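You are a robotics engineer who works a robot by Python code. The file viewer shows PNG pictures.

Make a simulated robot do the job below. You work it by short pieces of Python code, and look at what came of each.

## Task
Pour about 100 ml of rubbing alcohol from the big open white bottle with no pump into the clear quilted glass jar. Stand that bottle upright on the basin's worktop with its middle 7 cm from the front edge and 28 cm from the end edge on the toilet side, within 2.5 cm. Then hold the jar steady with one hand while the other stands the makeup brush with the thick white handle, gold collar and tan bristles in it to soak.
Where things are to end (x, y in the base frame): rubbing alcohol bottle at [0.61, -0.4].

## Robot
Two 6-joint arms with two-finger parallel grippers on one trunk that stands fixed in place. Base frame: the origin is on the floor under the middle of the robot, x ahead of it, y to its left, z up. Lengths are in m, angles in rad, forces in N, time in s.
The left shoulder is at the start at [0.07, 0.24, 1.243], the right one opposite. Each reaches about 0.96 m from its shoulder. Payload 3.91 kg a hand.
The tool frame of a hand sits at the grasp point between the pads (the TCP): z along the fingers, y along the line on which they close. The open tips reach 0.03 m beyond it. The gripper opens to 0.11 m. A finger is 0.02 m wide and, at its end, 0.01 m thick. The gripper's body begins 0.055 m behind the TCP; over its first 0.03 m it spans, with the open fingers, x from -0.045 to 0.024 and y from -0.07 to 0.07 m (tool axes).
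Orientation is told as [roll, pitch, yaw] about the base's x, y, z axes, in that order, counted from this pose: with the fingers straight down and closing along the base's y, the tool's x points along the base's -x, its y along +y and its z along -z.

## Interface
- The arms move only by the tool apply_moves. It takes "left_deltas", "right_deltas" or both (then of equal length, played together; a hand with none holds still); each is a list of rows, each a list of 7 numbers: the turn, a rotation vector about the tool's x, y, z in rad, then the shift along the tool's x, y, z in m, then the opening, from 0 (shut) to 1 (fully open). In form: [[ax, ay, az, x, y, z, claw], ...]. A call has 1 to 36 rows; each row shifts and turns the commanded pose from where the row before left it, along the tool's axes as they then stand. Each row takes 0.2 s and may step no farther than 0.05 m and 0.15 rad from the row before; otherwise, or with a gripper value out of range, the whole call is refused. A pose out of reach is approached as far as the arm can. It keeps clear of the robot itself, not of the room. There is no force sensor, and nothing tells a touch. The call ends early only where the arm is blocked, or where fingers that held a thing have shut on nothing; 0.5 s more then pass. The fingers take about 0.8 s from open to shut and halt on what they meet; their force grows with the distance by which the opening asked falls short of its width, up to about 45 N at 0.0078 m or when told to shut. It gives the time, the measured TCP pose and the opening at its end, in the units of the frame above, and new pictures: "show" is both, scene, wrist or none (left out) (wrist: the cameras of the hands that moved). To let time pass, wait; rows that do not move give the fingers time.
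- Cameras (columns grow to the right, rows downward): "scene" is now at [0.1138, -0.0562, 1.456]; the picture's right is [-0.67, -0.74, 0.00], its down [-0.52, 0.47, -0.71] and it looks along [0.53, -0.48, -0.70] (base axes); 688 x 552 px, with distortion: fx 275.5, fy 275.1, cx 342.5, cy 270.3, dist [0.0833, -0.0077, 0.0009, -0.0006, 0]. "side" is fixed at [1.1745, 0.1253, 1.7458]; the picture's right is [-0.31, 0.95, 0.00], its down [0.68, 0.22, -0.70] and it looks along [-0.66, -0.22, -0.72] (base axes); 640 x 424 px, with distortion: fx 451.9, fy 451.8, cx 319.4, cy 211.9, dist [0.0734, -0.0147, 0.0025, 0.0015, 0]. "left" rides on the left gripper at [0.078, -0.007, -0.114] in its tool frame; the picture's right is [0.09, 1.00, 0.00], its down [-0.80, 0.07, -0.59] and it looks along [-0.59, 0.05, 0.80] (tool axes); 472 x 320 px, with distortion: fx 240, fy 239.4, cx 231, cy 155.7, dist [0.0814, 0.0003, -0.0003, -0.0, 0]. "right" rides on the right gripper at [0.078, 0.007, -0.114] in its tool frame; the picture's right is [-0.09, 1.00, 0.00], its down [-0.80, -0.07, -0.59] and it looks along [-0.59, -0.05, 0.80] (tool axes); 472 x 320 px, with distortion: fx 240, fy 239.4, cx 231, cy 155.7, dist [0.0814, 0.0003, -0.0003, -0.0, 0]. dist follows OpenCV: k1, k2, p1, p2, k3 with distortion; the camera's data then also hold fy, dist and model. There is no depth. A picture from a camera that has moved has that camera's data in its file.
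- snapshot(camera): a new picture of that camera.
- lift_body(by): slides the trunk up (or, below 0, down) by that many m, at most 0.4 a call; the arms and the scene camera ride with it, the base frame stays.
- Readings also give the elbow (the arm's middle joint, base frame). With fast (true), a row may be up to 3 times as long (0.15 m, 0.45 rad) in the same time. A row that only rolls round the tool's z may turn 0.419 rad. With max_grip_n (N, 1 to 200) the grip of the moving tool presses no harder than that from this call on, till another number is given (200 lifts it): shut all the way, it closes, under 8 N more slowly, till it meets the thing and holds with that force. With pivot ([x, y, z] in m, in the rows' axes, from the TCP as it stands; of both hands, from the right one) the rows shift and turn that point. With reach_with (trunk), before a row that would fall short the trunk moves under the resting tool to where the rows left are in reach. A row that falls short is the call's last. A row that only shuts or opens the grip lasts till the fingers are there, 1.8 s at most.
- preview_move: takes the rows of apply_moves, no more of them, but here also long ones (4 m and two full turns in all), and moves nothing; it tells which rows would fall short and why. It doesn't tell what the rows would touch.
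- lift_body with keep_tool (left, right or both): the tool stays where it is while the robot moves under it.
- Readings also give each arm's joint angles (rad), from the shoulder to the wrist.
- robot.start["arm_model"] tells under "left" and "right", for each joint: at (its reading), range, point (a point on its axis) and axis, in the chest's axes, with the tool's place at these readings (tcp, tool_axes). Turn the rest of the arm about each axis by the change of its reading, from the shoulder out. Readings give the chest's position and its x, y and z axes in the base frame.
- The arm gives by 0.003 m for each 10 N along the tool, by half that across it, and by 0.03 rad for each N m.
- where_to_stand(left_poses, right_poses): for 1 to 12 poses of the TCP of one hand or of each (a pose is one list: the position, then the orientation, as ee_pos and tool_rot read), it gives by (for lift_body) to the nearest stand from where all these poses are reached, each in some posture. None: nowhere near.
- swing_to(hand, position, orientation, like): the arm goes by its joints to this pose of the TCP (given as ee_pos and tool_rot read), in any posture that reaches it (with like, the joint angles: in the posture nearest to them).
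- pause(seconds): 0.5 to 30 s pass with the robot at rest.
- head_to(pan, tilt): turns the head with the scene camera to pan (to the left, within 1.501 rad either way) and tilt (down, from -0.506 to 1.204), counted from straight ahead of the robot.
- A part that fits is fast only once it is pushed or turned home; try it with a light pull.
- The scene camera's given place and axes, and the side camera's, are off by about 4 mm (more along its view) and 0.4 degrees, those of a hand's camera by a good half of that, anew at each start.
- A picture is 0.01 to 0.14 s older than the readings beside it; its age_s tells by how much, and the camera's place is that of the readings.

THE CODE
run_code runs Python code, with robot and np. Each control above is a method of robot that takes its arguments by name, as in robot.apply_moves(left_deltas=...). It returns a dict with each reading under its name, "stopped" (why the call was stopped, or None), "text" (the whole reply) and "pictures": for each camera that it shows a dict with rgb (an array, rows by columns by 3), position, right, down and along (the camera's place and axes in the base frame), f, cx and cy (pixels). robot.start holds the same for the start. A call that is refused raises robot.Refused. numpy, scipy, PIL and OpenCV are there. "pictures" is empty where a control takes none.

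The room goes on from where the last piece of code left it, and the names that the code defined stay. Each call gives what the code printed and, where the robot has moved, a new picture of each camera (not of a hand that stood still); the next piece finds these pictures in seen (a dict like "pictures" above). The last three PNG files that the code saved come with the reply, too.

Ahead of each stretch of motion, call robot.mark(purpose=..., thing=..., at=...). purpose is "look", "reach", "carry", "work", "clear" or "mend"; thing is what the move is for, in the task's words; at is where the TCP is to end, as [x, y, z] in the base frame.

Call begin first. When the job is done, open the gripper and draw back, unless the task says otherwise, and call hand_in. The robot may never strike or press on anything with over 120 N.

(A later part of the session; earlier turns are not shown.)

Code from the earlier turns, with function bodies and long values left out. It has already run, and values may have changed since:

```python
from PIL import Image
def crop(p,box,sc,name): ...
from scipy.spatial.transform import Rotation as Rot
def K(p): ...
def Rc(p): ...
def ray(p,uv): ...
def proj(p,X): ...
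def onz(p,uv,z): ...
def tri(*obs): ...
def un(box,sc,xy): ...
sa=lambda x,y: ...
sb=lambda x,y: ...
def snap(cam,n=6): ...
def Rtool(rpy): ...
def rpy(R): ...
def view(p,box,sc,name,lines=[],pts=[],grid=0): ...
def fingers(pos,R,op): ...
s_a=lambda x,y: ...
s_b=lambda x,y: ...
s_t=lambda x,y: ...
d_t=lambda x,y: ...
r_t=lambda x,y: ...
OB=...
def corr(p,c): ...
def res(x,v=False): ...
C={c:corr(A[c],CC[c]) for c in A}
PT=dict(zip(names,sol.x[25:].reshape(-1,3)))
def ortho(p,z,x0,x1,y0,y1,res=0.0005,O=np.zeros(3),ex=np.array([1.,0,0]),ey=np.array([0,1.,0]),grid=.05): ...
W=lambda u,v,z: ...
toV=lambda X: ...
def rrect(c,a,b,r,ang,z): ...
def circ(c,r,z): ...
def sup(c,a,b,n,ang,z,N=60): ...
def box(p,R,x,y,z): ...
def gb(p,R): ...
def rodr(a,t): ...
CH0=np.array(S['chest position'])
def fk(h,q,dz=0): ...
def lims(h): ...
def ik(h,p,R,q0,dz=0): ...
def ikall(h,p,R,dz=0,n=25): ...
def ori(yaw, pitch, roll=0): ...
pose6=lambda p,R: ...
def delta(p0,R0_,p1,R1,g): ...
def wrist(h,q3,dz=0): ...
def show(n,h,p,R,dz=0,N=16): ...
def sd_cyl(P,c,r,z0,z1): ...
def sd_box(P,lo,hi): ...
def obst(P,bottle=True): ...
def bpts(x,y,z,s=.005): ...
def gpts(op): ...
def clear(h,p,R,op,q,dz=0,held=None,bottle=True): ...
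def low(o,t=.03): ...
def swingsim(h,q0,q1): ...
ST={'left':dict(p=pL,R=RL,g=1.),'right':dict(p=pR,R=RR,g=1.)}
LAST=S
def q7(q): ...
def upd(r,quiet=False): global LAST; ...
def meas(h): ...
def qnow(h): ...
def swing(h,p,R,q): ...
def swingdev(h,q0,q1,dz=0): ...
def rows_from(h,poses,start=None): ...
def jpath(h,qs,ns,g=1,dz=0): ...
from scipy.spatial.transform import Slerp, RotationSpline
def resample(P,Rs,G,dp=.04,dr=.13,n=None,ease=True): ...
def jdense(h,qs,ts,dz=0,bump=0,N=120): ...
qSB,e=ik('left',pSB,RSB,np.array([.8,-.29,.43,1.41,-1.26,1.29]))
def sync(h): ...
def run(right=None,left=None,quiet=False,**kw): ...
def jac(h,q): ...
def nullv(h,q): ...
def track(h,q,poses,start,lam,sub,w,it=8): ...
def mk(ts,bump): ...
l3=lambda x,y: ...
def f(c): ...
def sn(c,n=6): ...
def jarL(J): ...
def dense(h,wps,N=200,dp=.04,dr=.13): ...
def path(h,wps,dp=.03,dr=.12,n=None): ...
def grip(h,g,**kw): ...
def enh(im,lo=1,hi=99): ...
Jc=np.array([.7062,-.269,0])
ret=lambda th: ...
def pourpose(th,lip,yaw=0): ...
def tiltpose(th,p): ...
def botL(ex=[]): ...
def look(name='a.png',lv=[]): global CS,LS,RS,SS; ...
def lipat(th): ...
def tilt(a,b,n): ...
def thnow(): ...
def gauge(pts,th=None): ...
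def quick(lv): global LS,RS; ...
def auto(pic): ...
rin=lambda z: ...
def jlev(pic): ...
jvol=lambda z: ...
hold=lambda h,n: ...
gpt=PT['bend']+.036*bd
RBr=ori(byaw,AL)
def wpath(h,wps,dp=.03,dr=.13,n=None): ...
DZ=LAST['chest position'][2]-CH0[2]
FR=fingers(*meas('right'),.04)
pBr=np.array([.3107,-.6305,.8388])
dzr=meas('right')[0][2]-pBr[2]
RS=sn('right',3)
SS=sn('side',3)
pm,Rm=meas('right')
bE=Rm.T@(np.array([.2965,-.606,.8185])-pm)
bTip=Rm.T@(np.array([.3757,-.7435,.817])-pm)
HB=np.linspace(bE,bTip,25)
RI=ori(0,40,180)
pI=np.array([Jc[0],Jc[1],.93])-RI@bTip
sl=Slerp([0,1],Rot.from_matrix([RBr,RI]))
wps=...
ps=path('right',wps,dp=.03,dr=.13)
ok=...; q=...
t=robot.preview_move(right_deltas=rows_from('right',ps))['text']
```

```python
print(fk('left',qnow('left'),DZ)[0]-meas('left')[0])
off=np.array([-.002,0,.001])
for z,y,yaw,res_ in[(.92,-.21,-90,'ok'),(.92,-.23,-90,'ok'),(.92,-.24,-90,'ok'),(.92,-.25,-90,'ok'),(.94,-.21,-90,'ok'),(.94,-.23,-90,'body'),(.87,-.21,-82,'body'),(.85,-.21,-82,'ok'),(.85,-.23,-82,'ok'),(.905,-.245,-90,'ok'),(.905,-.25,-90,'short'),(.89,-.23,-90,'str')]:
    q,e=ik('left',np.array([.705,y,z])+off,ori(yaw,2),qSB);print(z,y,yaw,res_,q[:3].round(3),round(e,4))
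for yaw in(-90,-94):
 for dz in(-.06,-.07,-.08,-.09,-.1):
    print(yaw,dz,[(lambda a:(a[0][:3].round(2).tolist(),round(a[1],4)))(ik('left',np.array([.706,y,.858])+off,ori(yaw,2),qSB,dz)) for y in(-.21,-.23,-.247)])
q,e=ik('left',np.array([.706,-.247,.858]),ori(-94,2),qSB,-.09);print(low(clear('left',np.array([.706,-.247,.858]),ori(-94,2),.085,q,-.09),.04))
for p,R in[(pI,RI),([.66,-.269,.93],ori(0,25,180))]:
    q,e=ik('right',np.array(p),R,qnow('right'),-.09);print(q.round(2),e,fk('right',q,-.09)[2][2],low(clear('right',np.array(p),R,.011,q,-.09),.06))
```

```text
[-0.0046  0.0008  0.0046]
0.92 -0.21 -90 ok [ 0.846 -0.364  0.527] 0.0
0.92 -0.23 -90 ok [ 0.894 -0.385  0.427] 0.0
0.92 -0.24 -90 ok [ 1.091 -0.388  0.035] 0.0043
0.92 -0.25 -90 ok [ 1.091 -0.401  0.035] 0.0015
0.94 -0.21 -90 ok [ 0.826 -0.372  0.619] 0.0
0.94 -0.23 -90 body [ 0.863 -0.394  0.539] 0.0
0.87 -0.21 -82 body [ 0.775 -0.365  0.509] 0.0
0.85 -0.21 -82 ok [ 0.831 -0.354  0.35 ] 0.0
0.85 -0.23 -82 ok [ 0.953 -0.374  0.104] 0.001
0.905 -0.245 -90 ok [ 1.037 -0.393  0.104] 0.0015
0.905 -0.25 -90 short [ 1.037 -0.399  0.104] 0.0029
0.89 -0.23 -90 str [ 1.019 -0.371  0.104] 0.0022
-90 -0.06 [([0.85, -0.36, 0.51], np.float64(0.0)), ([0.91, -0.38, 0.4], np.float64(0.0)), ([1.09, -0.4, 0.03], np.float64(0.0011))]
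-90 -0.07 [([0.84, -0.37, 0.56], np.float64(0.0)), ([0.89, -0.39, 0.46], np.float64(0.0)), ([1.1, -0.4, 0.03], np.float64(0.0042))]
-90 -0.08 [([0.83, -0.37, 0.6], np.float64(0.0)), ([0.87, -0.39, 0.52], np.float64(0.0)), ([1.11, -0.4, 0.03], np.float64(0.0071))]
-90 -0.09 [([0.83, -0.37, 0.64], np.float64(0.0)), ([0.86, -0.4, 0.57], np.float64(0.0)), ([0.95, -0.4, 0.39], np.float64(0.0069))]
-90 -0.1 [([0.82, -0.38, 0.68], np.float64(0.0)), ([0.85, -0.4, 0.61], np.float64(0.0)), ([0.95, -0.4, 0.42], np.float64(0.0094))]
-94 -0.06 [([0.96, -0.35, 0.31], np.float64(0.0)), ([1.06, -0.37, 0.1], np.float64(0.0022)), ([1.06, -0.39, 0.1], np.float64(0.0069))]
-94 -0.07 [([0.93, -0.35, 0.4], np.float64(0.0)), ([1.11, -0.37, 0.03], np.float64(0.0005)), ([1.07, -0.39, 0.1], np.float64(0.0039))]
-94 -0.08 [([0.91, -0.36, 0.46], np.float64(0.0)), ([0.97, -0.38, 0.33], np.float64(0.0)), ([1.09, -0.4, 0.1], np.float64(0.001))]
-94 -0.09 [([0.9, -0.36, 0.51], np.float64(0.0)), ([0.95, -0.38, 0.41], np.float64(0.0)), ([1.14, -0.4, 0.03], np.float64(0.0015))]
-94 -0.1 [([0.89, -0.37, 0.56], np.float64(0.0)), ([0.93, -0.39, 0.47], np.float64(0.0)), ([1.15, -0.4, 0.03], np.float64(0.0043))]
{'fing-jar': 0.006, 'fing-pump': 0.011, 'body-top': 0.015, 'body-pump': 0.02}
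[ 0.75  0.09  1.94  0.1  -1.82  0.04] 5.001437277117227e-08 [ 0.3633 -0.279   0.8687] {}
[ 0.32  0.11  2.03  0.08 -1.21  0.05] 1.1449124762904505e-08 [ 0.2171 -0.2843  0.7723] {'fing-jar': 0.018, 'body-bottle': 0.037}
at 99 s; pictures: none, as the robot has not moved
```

```python
RI=ori(0,24,180);tipat=lambda dx,z:np.array([Jc[0]+dx,Jc[1],z])-RI@bTip
pI=tipat(-.006,.917);q,e=ik('right',pI,RI,qnow('right'),-.09);print(pI,q.round(2),e)
robot.mark(purpose='carry',thing='makeup brush with the thick white handle',at=pI.tolist())
run(right=path('right',[(pI,RI,0)],dp=.02,dr=.1),quiet=True)
robot.mark(purpose='reach',thing='clear quilted glass jar',at=[.706,-.247,.858])
r=robot.lift_body(by=-.195,keep_tool='right');upd(r);assert not r['stopped'] and abs(LAST['chest position'][2]-1.2377)<.005
r=robot.lift_body(by=-.085,keep_tool='both');upd(r)
sync('left');sync('right');DZ=LAST['chest position'][2]-CH0[2]
for yaw in(-92,-94,-96):
  for z in(.852,.858,.864):
    ps=[([.706,y,z],ori(yaw,2),.8) for y in(-.16,-.18,-.20,-.215,-.228,-.238,-.244,-.248,-.252,-.256)]
    print(yaw,z,robot.preview_move(left_deltas=rows_from('left',ps))['text'][:150])
```

```text
[ 0.6425 -0.2684  1.0375] [ 0.5   0.12  2.16  0.1  -1.5   0.07] 3.421015336087689e-08
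right err mm [-0.4  1.7  0.2] deg [-0.21  0.17 -0.07] open 0.0109
t: 103.5
left_ee_pos: [0.705, -0.1398, 0.8612]
left_tool_rot: [0.078, 1.52, 1.686]
left_opening: 0.0939
left_joint angles: [0.756, -0.265, 0.0, 0.593, 1.377, -1.309, 1.377]
left_elbow: [0.3561, 0.1333, 0.9657]
right_ee_pos: [0.6426, -0.2667, 1.0371]
right_tool_rot: [-0.012, -1.151, 0.008]
right_opening: 0.0109
right_joint angles: [0.318, 0.106, 0.0, 2.117, 0.07, -1.279, 0.056]
right_elbow: [0.2179, -0.2843, 0.8587]
trunk travel left (down, up): [-0.733, 0.207]
chest position: [0.0047, 0.0003, 1.2382]
chest axes: [[1.0, 0.0, -0.0035], [0.0, 1.0, 0.0008], [0.0035, -0.0008, 1.0]]
head pan, tilt: [-0.738, 0.778]
t: 105.4
left_ee_pos: [0.7045, -0.1396, 0.8613]
left_tool_rot: [0.077, 1.518, 1.684]
left_opening: 0.0939
left_joint angles: [0.71, -0.295, 0.0, 0.909, 1.281, -1.361, 1.653]
left_elbow: [0.3426, 0.1224, 0.8691]
right_ee_pos: [0.6424, -0.2667, 1.037]
right_tool_rot: [-0.01, -1.151, 0.008]
right_opening: 0.0109
right_joint angles: [0.506, 0.115, 0.0, 2.168, 0.087, -1.518, 0.061]
right_elbow: [0.2849, -0.2861, 0.8051]
trunk travel left (down, up): [-0.648, 0.292]
chest position: [0.005, -0.0014, 1.152]
chest axes: [[1.0, 0.0, -0.0036], [0.0, 1.0, 0.0009], [0.0036, -0.0009, 1.0]]
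head pan, tilt: [-0.738, 0.778]
-92 0.852 every row is in reach
-92 0.858 left hand would fall short: row 6, 7, 8, 9, 10 (row 6: the arm would meet the robot's body; short by 0.009 m and 0.0 rad; no clear posture reaches the
-92 0.864 left hand would fall short: row 5, 6, 7, 8, 9, 10 (row 5: the arm would meet the robot's body; short by 0.011 m and 0.0 rad; no clear posture reaches 
-94 0.852 left hand would fall short: row 10 (row 10: joint 2 at its end (1 is at the shoulder); short by 0.005 m and 0.0 rad; no clear posture reaches the last
-94 0.858 every row is in reach
-94 0.864 every row is in reach
-96 0.852 left hand would fall short: row 7, 10 (row 7: joint 2, 3 at its end (1 is at the shoulder); short by 0.008 m and 0.0 rad; no clear posture reaches the
-96 0.858 left hand would fall short: row 8 (row 8: joint 2, 3 at its end (1 is at the shoulder); short by 0.006 m and 0.0 rad; the last pose is in reach with t
-96 0.864 left hand would fall short: row 10 (row 10: joint 2 at its end (1 is at the shoulder); short by 0.005 m and 0.0 rad; the last pose is in reach with th
at 105 s; pictures: scene, right, left, side
```

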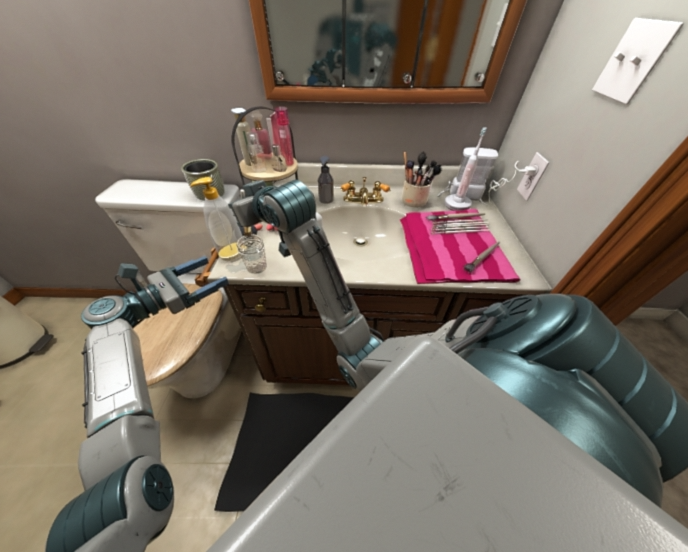

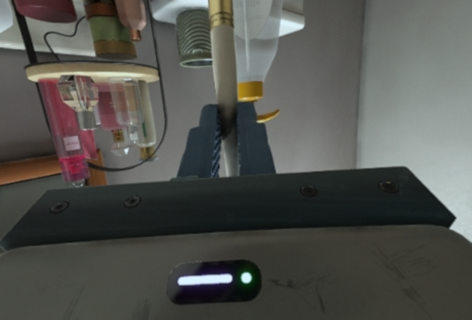

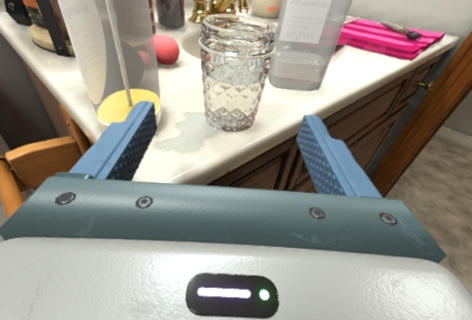

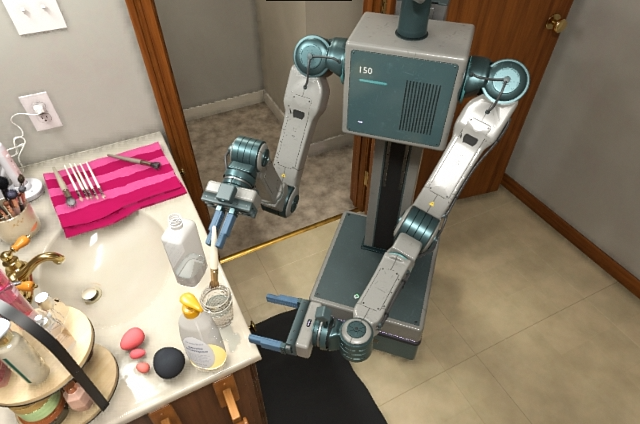

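```python
RH=ori(-94,2);sl=Slerp([0,1],Rot.from_matrix([ST['left']['R'],RH]))
ps=[([x,y,.859],sl(f).as_matrix(),.8) for x,y,f in[(.706,-.15,.2),(.708,-.172,.6),(.7085,-.195,1),(.708,-.215,1),(.7075,-.23,1),(.707,-.24,1),(.7068,-.246,1),(.7066,-.249,1)]]
t=robot.preview_move(left_deltas=rows_from('left',ps))['text'];print(t);assert t.startswith('every')
robot.mark(purpose='reach',thing='clear quilted glass jar',at=[.7066,-.249,.859])
try: run(left=ps)
except RuntimeError as ex: print('short')
LS=sn('left',3);SS=sn('side',3);CS=sn('scene',3);FL=fingers(*meas('left'),LAST['left_opening'])
pm,Rm=meas('right');BL=[np.array([bE,bTip])@Rm.T+pm]
view(LS,(90,0,380,200),4,'a.png',FL+jarL(Jc));view(SS,(180,220,280,345),9,'b.png',FL+jarL(Jc)[:1]+BL);view(CS,(205,195,295,290),10,'c.png',FL+jarL(Jc)[:1]+BL);
```

```text
every row is in reach
t: 107.6
left_ee_pos: [0.7068, -0.2493, 0.8578]
left_tool_rot: [-0.092, 1.536, 1.405]
left_opening: 0.0877
left_joint angles: [1.035, -0.401, 0.0, 0.239, 1.414, -1.244, 1.306]
left_elbow: [0.4039, 0.0802, 0.9768]
right_ee_pos: [0.6422, -0.267, 1.037]
right_tool_rot: [-0.011, -1.149, 0.007]
right_opening: 0.0109
right_joint angles: [0.504, 0.113, 0.0, 2.168, 0.086, -1.517, 0.061]
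right_elbow: [0.2821, -0.2853, 0.8053]
left joints allow a turn about the tool's z of: [4.189, -1.745]
trunk travel left (down, up): [-0.648, 0.292]
chest position: [0.005, -0.0017, 1.1522]
chest axes: [[1.0, 0.0, -0.0035], [0.0, 1.0, 0.0012], [0.0035, -0.0012, 1.0]]
head pan, tilt: [-0.738, 0.778]
left err mm [ 0.2 -0.3 -1.2] deg [-0.03 -0.18 -0.23] open 0.0877
at 108 s; pictures: scene, left, side, a.png, b.png, c.png
```

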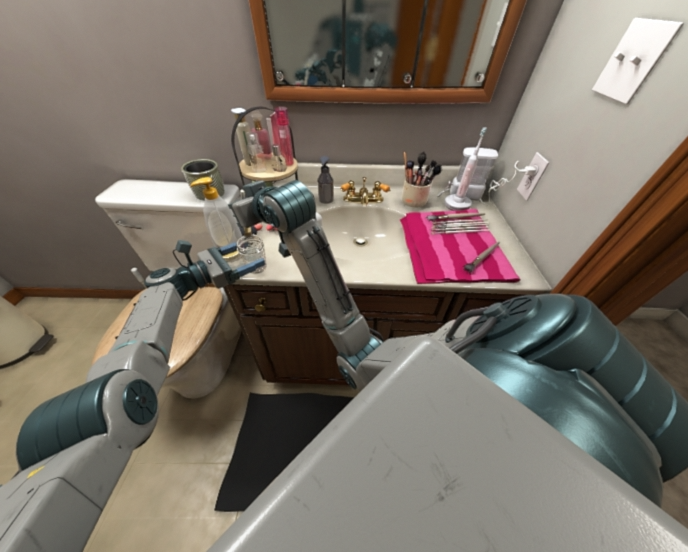

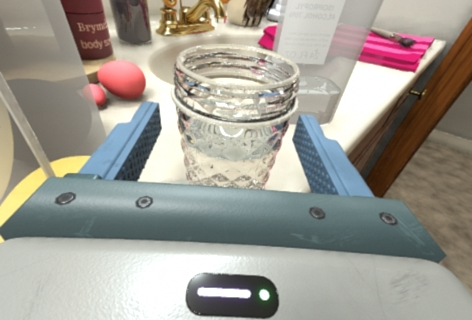

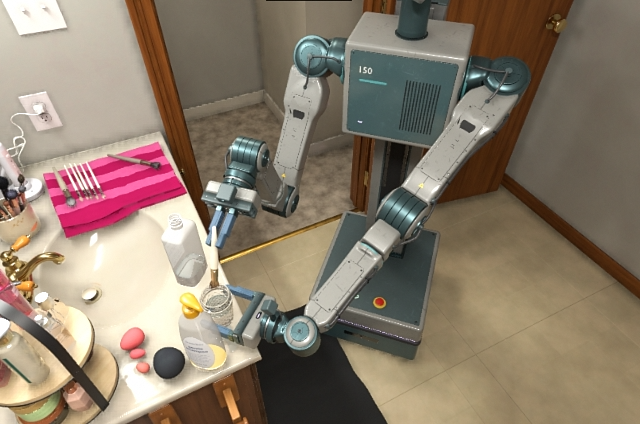

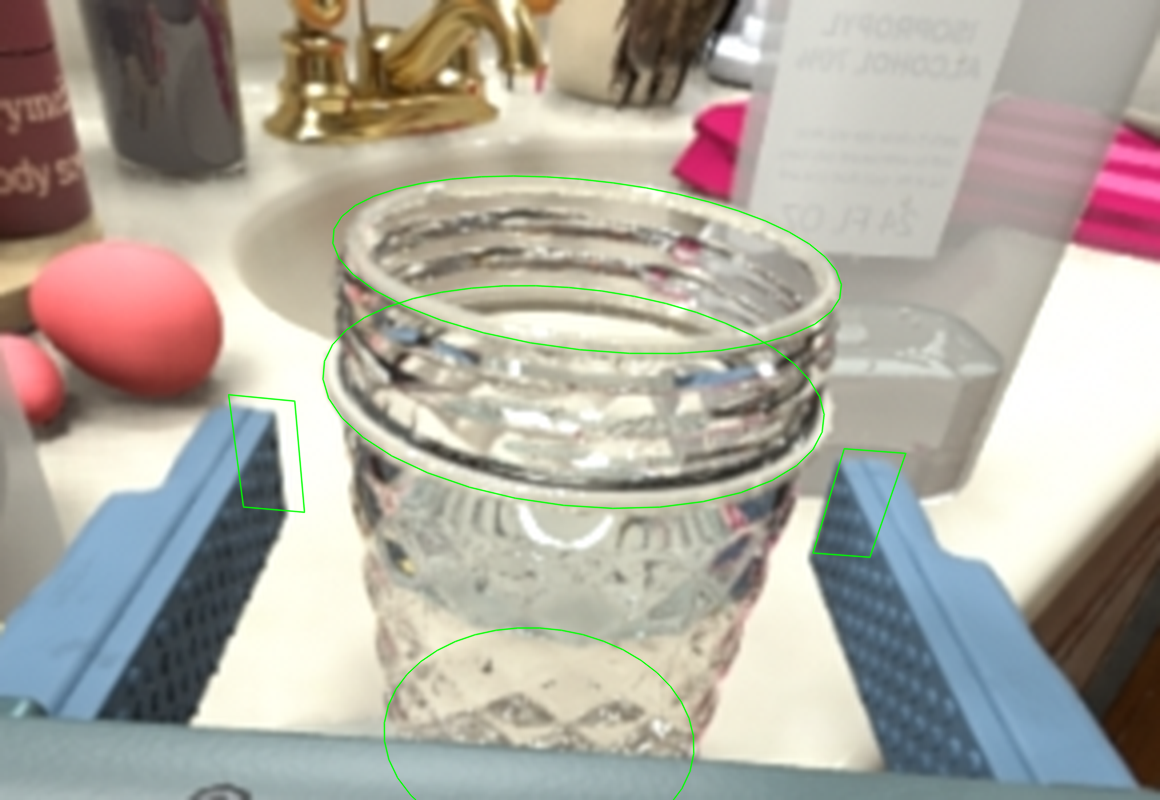

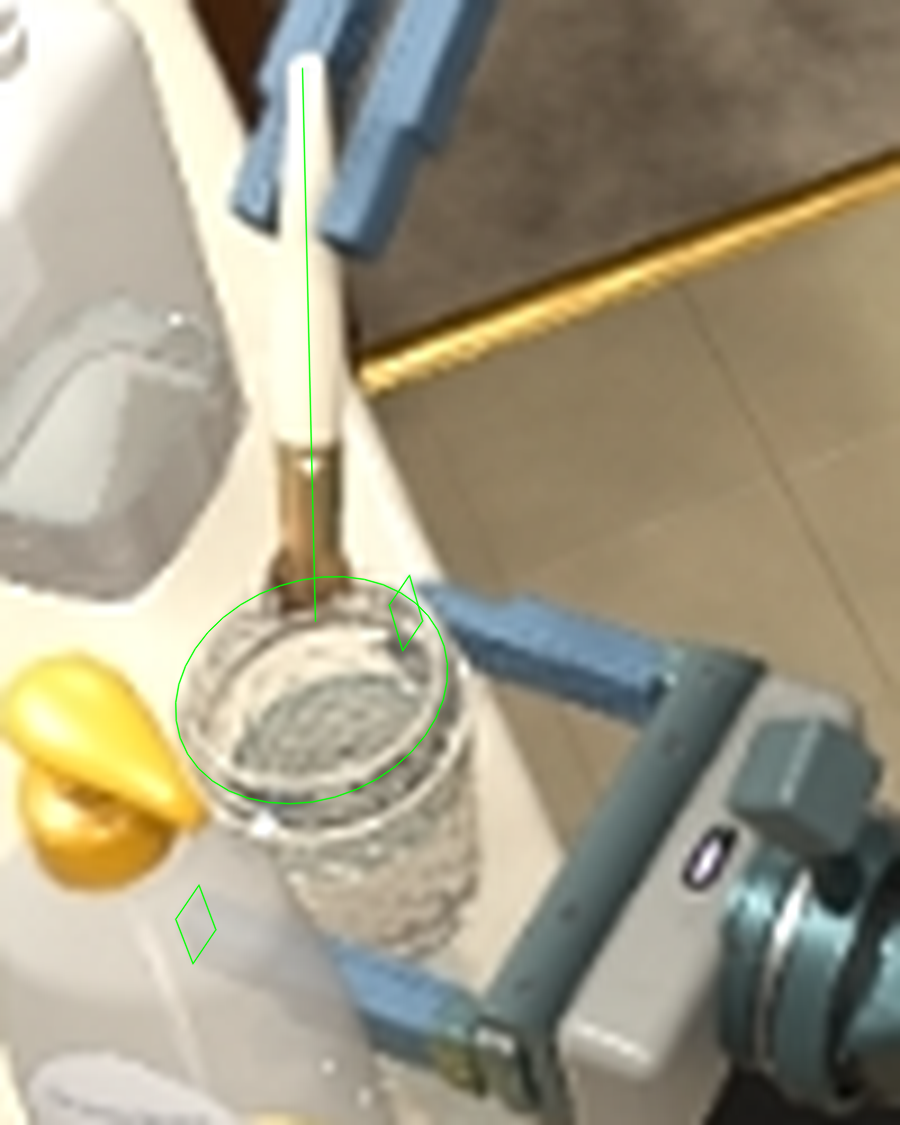

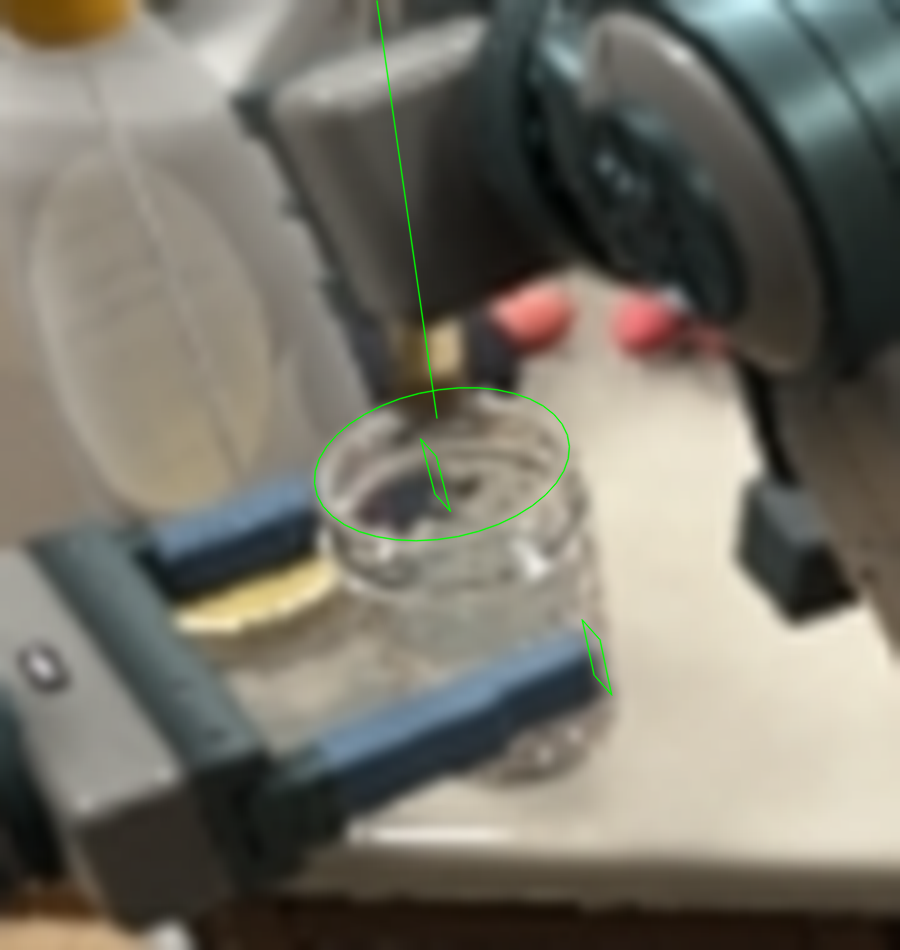

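```python
robot.mark(purpose='work',thing='clear quilted glass jar',at=[.7066,-.249,.859])
grip('left',0,max_grip_n=15)
LS=sn('left',3);SS=sn('side',3);pm,Rm=meas('right');BL=[np.array([bE*.2+bTip*.8,bTip])@Rm.T+pm]
view(LS,(90,0,380,200),4,'a.png',jarL(Jc)[:2]+BL);
print(tri((LS,un((90,0),4,(655,98))),(SS,un((180,220),9,(310,603)))),BL[0][1])
```

```text
t: 110.0
left_ee_pos: [0.7083, -0.2493, 0.8558]
left_tool_rot: [-0.126, 1.538, 1.369]
left_opening: 0.0652
left_joint angles: [1.054, -0.401, 0.0, 0.199, 1.431, -1.243, 1.279]
left_elbow: [0.4091, 0.0793, 0.9815]
right_ee_pos: [0.6422, -0.2669, 1.037]
right_tool_rot: [-0.011, -1.149, 0.007]
right_opening: 0.0109
right_joint angles: [0.503, 0.113, 0.0, 2.168, 0.086, -1.517, 0.061]
right_elbow: [0.2821, -0.2853, 0.8053]
left joints allow a turn about the tool's z of: [4.189, -1.745]
trunk travel left (down, up): [-0.648, 0.292]
chest position: [0.005, -0.0016, 1.1521]
chest axes: [[1.0, 0.0, -0.0036], [0.0, 1.0, 0.0011], [0.0036, -0.0011, 1.0]]
head pan, tilt: [-0.738, 0.778]
left err mm [ 1.7 -0.3 -3.2] deg [-0.15 -0.23 -0.35] open 0.0652
(array([ 0.6978, -0.2723,  0.9145]), [0.0031, 0.0031]) [ 0.6996 -0.2682  0.9163]
at 110 s; pictures: scene, left, side, a.png
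```

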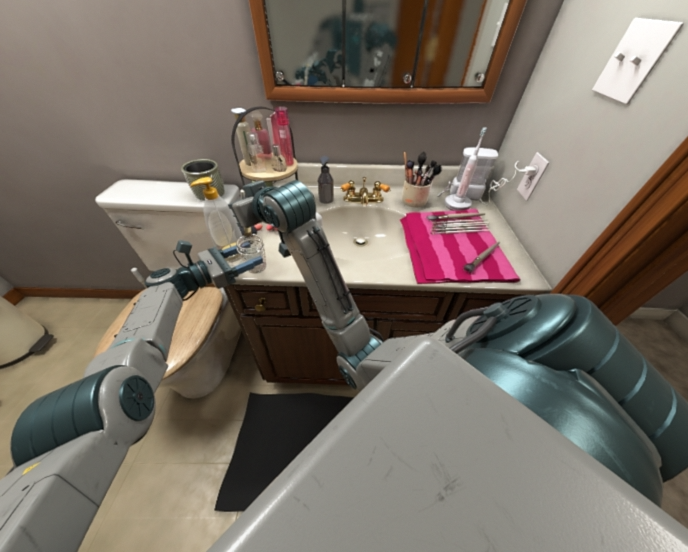

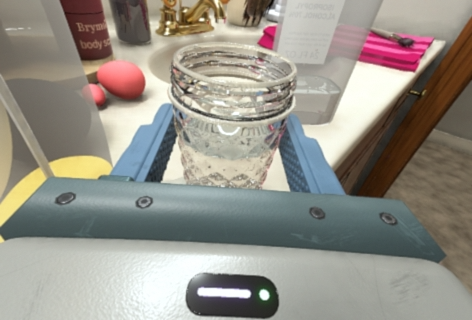

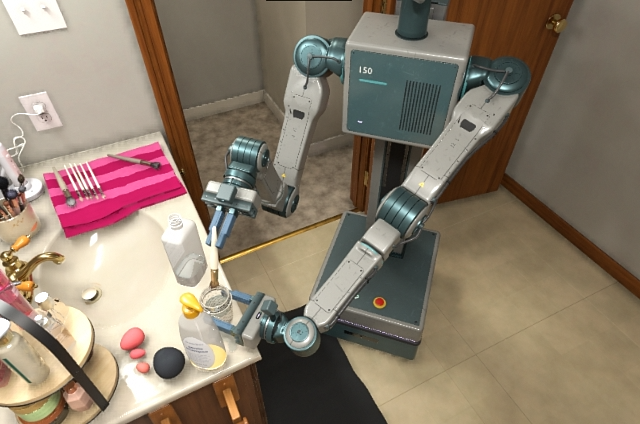

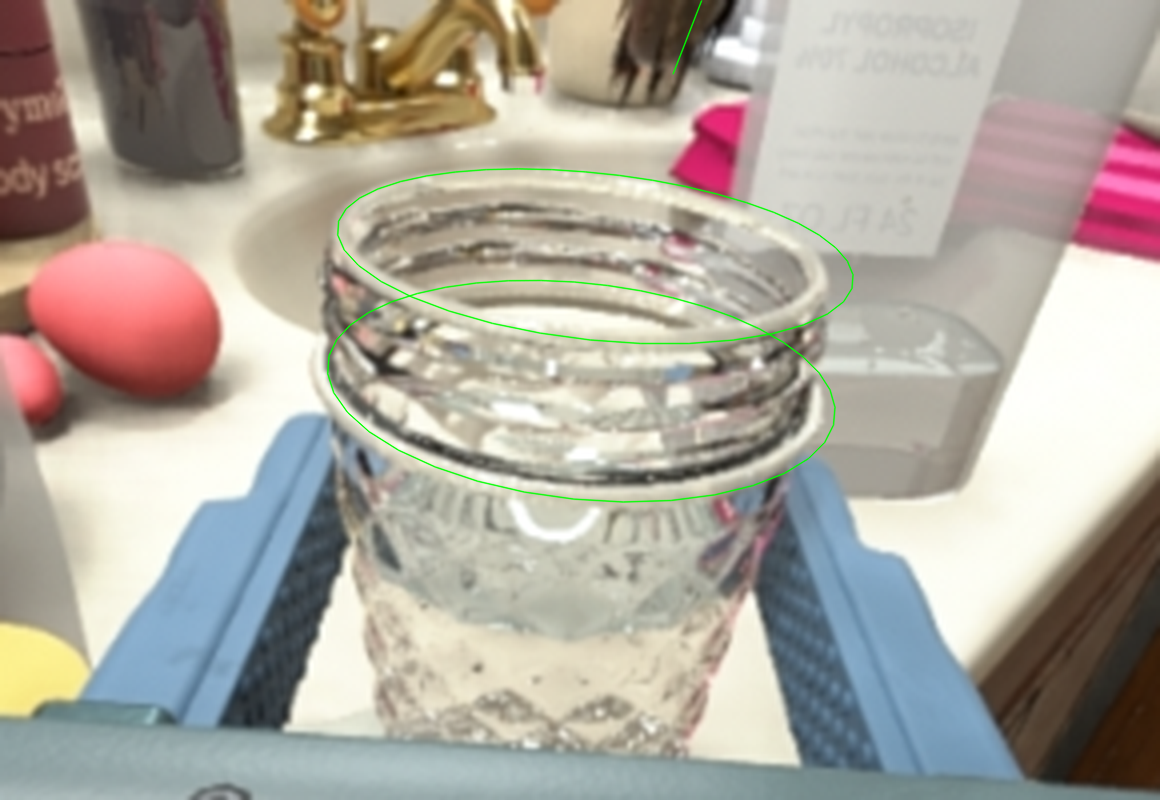

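```python
Jc=np.array([.7085,-.269,0]);pE=tipat(.011,.812)
ps=path('right',[(tipat(-.004,.89),RI,0),(tipat(.0095,.82),RI,0)],dp=.013)+[(tipat(.0105,.815),RI,0),(pE,RI,0)]
t=robot.preview_move(right_deltas=rows_from('right',ps))['text'];print(t,pE,pE+RI@[.01,0,.0275]);assert t.startswith('every')
robot.mark(purpose='carry',thing='makeup brush with the thick white handle',at=pE.tolist())
run(right=ps)
LS=sn('left',3);SS=sn('side',3);RS=sn('right',3);pm,Rm=meas('right');BL=[np.array([bE*.6+bTip*.4,bTip])@Rm.T+pm]
view(LS,(90,0,380,200),4,'a.png',BL);view(SS,(180,235,280,345),9,'b.png',BL);
```

```text
every row is in reach [ 0.6618 -0.2684  0.9325] [ 0.6828 -0.2684  0.9122]
t: 112.8
left_ee_pos: [0.7085, -0.2496, 0.8558]
left_tool_rot: [-0.068, 1.536, 1.428]
left_opening: 0.065
left_joint angles: [1.059, -0.4, 0.0, 0.188, 1.433, -1.239, 1.278]
left_elbow: [0.408, 0.0795, 0.9865]
right_ee_pos: [0.6604, -0.2684, 0.9332]
right_tool_rot: [0.009, -1.155, -0.011]
right_opening: 0.0109
right_joint angles: [0.314, 0.105, 0.0, 2.042, 0.073, -1.194, 0.056]
right_elbow: [0.218, -0.2821, 0.7731]
right joints allow a turn about the tool's z of: [2.967, -2.967]
trunk travel left (down, up): [-0.648, 0.292]
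chest position: [0.0047, -0.0018, 1.1522]
chest axes: [[1.0, 0.0, -0.0033], [0.0, 1.0, 0.0012], [0.0033, -0.0012, 1.0]]
head pan, tilt: [-0.738, 0.778]
right err mm [-1.4  0.   0.7] deg [ 0.21 -0.18 -0.16] open 0.0109
at 113 s; pictures: scene, right, left, side, a.png, b.png
```

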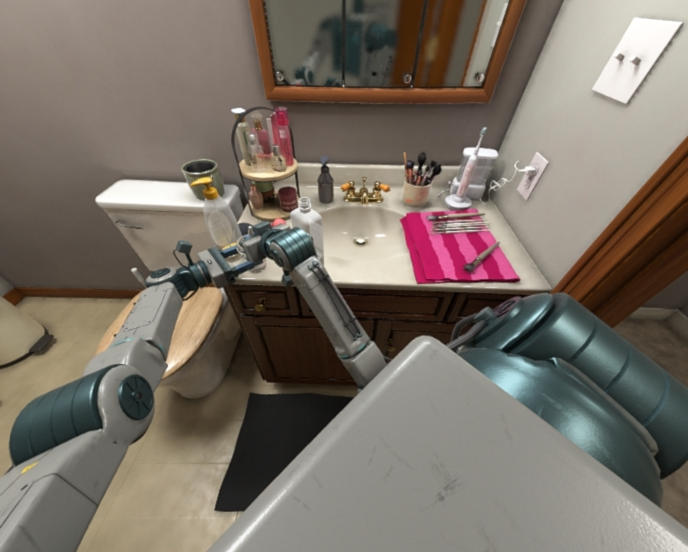

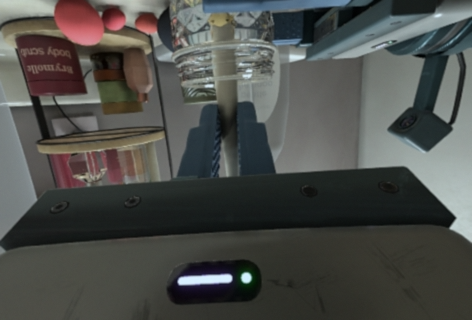

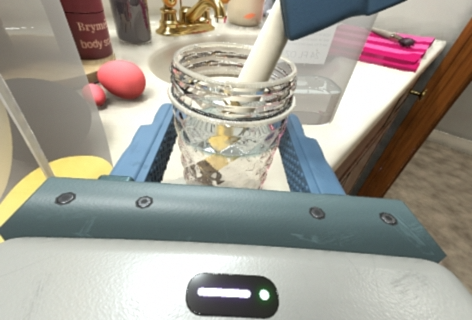

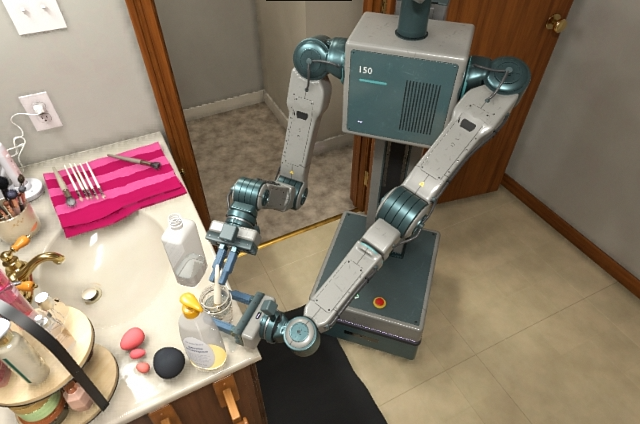

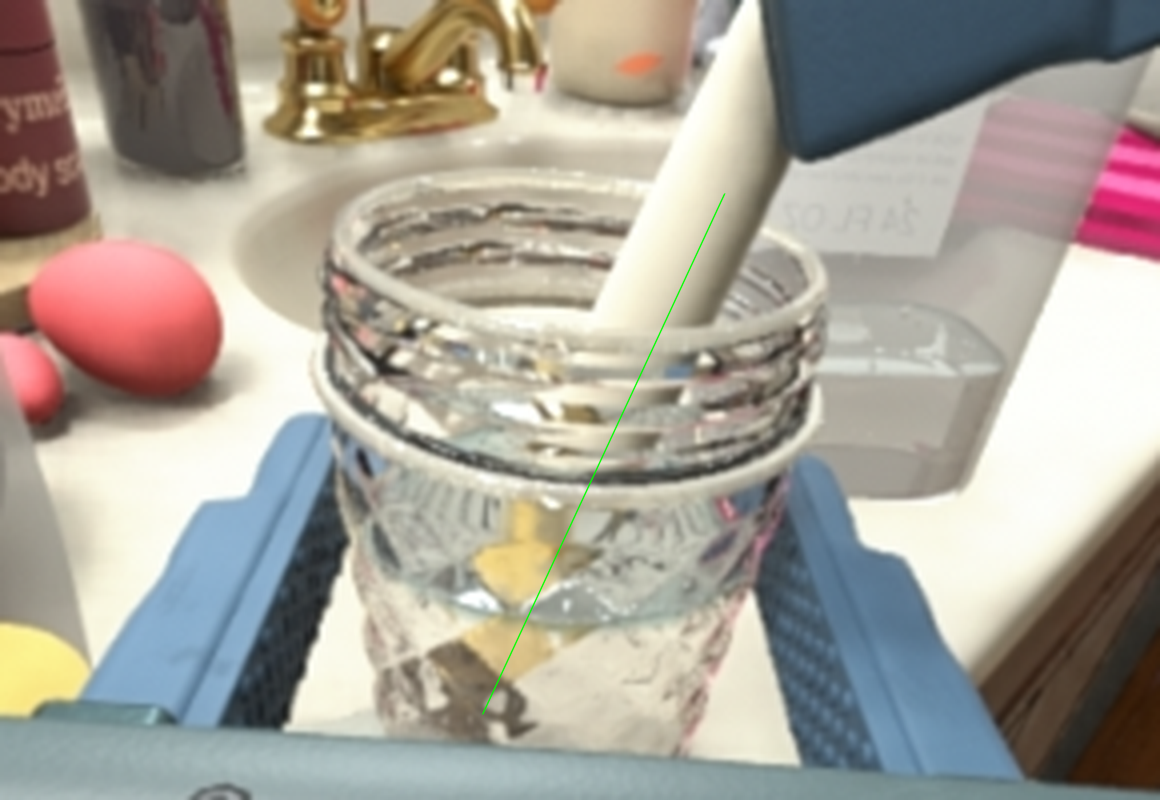

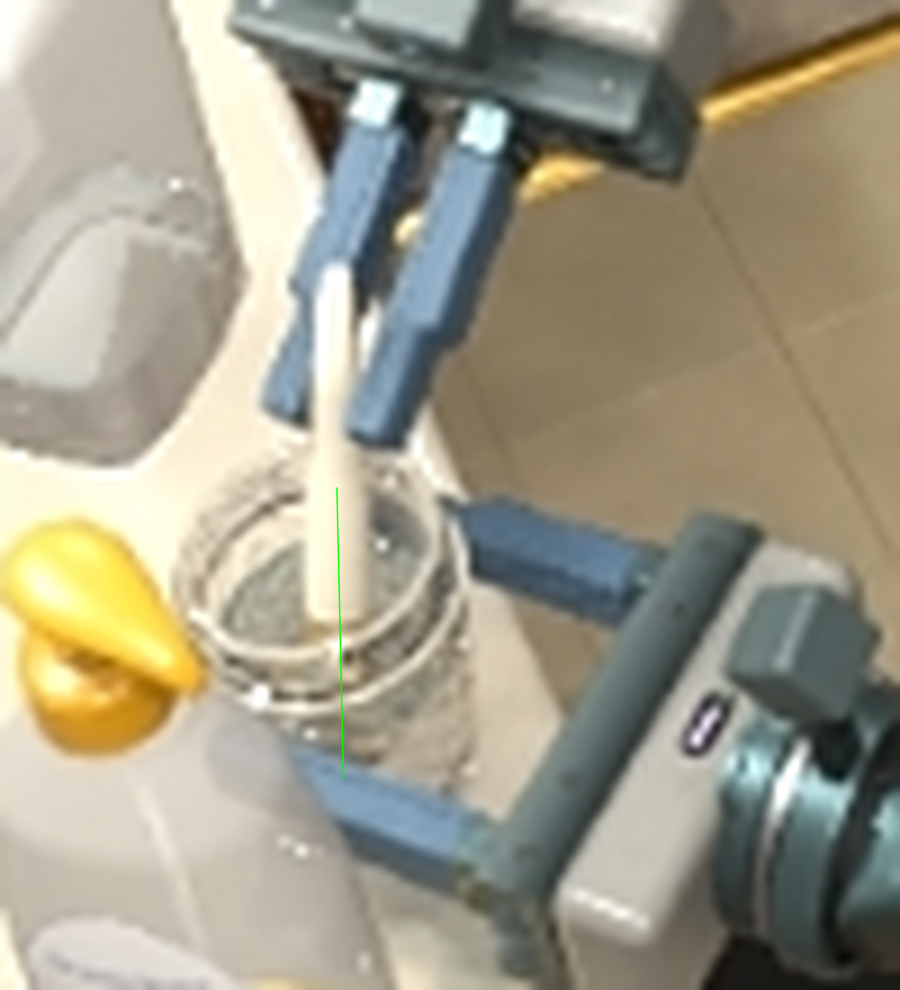

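```python
pC=np.array([.555,-.265,.945])
robot.mark(purpose='clear',thing='makeup brush with the thick white handle',at=pC.tolist())
grip('right',.45,quiet=True)
ps=path('right',[(pC,ori(0,20,180),.5)],dp=.025)
t=robot.preview_move(right_deltas=rows_from('right',ps))['text'];print(t);assert t.startswith('every')
run(right=ps)
LS=sn('left',3);SS=sn('side',3);view(LS,(90,0,380,200),4,'a.png');view(SS,(180,235,280,345),9,'b.png');
```

```text
right err mm [-0.1 -0.5 -2.4] deg [-0.07  0.11 -0.04] open 0.0499
every row is in reach
t: 115.8
left_ee_pos: [0.7081, -0.249, 0.8558]
left_tool_rot: [-0.089, 1.536, 1.41]
left_opening: 0.065
left_joint angles: [1.044, -0.4, 0.0, 0.218, 1.422, -1.243, 1.293]
left_elbow: [0.4048, 0.0811, 0.9817]
right_ee_pos: [0.5553, -0.2654, 0.9432]
right_tool_rot: [0.001, -1.22, -0.004]
right_opening: 0.0552
right_joint angles: [0.089, 0.14, 0.0, 2.354, 0.059, -1.22, 0.106]
right_elbow: [0.1268, -0.2973, 0.7481]
right joints allow a turn about the tool's z of: [2.793, -2.967]
trunk travel left (down, up): [-0.648, 0.292]
chest position: [0.0048, -0.0019, 1.1521]
chest axes: [[1.0, 0.0, -0.0034], [0.0, 1.0, 0.0013], [0.0034, -0.0013, 1.0]]
head pan, tilt: [-0.738, 0.778]
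right err mm [ 0.3 -0.4 -1.8] deg [ 0.02  0.1  -0.18] open 0.0552
at 116 s; pictures: scene, right, side, a.png, b.png
```

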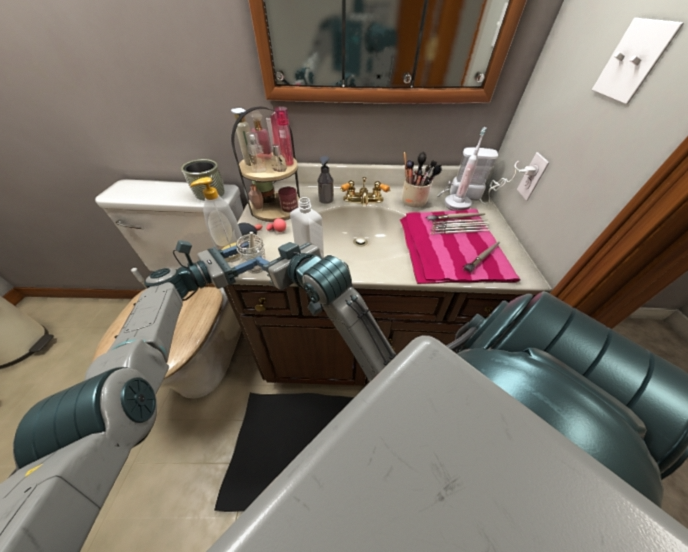

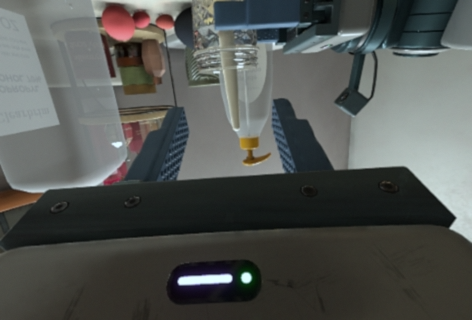

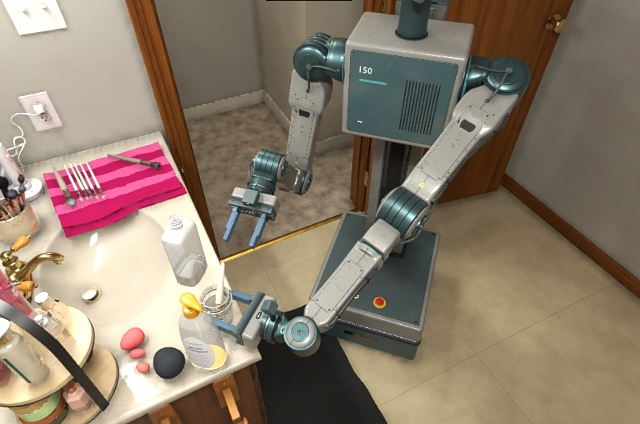

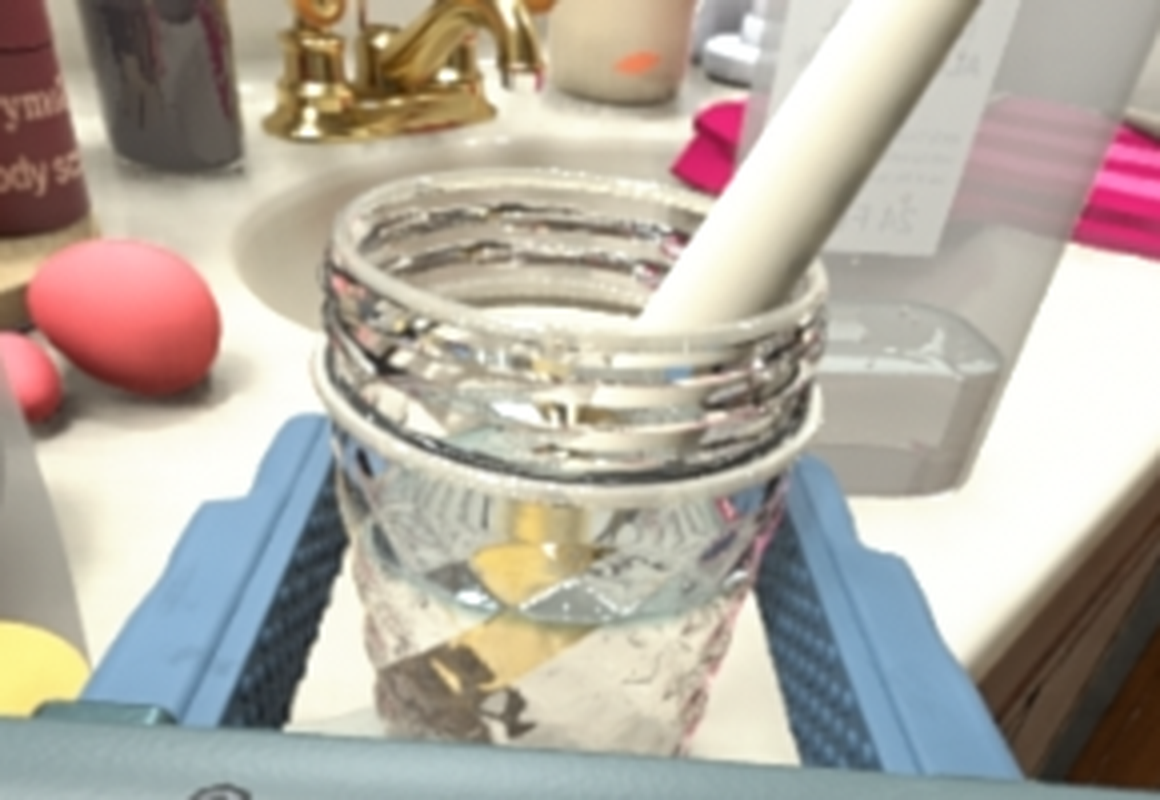

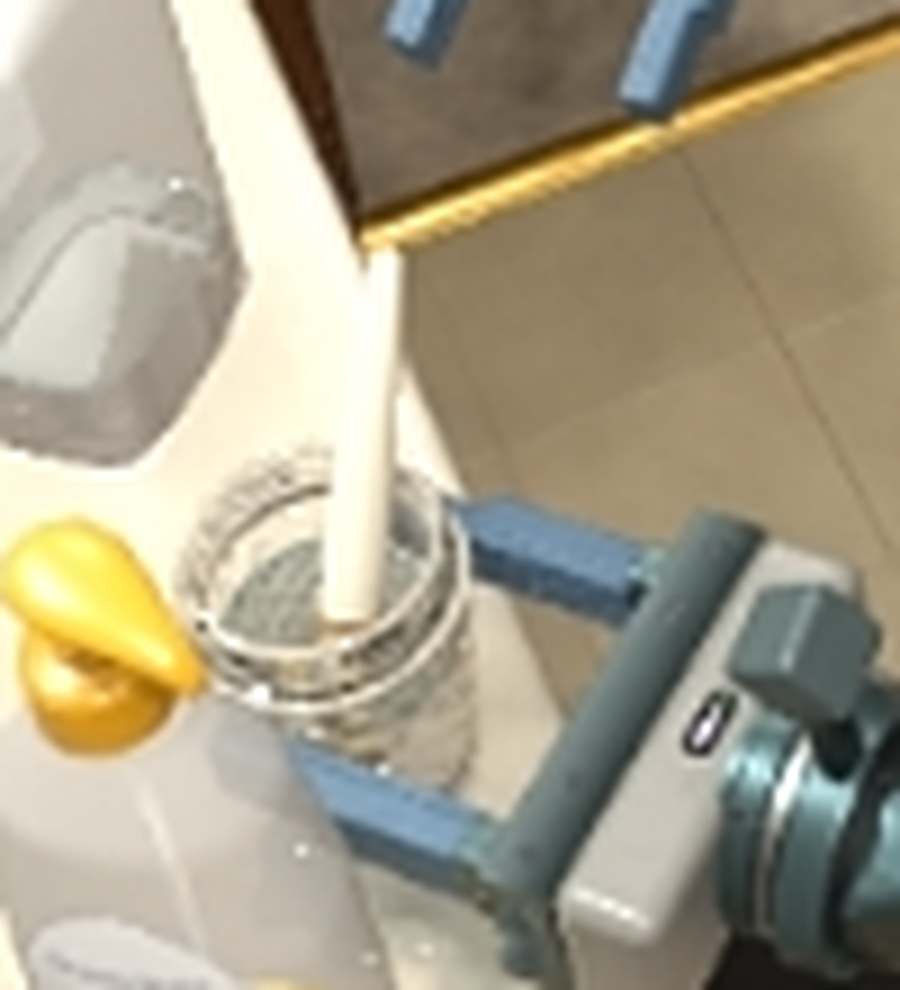

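```python
pLc=np.array([.70,-.10,.875])
robot.mark(purpose='clear',thing='clear quilted glass jar',at=pLc.tolist())
grip('left',.8,quiet=True)
pl=[([.707,y,.859],RH,.8) for y in(-.244,-.233,-.215,-.19)]+[([.705,-.16,.863],RH,.85),([.702,-.13,.869],RH,.9),([.7005,-.108,.874],RH,.95),(pLc,RH,1)]
pr=path('right',[([.52,-.235,.94],ori(5,15,180),.8)],n=len(pl))
t=robot.preview_move(left_deltas=rows_from('left',pl),right_deltas=rows_from('right',pr))['text'];print(t);assert t.startswith('every')
run(left=pl,right=pr)
LS=sn('left',4);SS=sn('side',4);CS=sn('scene',4)
Lb=[sup([.61,-.40],.037,.027,4,0,.802),circ([.61,-.40],.0145,1.013)]
view(LS,(100,0,400,170),4.5,'a.png',jarL(Jc)[:1]+Lb[:1]);view(CS,(190,130,540,310),4,'b.png',jarL(Jc)[:1]+Lb)
Image.fromarray(np.hstack([view(C['side'],(0,110,280,424),2.6,None),view(SS,(0,110,280,424),2.6,None,Lb)])).save('c.png')
```

```text
left err mm [-0.1 -0.1 -1.5] deg [ 0.1  -0.12 -0.4 ] open 0.0884
every row is in reach
t: 120.0
left_ee_pos: [0.6997, -0.0998, 0.8755]
left_tool_rot: [-0.041, 1.54, 1.458]
left_opening: 0.1101
left_joint angles: [0.744, -0.234, 0.0, 0.897, 1.361, -1.499, 1.651]
left_elbow: [0.3528, 0.1459, 0.8725]
right_ee_pos: [0.5195, -0.2348, 0.9401]
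right_tool_rot: [0.025, -1.307, 0.058]
right_opening: 0.0892
right_joint angles: [-0.044, 0.065, 0.0, 2.426, 0.11, -1.07, -0.005]
right_elbow: [0.0711, -0.2671, 0.7445]
left joints allow a turn about the tool's z of: [4.538, -1.222]
right joints allow a turn about the tool's z of: [2.967, -2.967]
trunk travel left (down, up): [-0.648, 0.292]
chest position: [0.0028, 0.0009, 1.1532]
chest axes: [[1.0, 0.0, -0.0027], [0.0, 1.0, 0.0007], [0.0027, -0.0007, 1.0]]
head pan, tilt: [-0.738, 0.778]
right err mm [-0.5  0.2  0.1] deg [ 0.36  0.14 -0.29] open 0.0892
left err mm [-0.3  0.2  0.5] deg [-0.24 -0.06 -0.11] open 0.1101
at 120 s; pictures: scene, right, left, side, a.png, b.png, c.png
```

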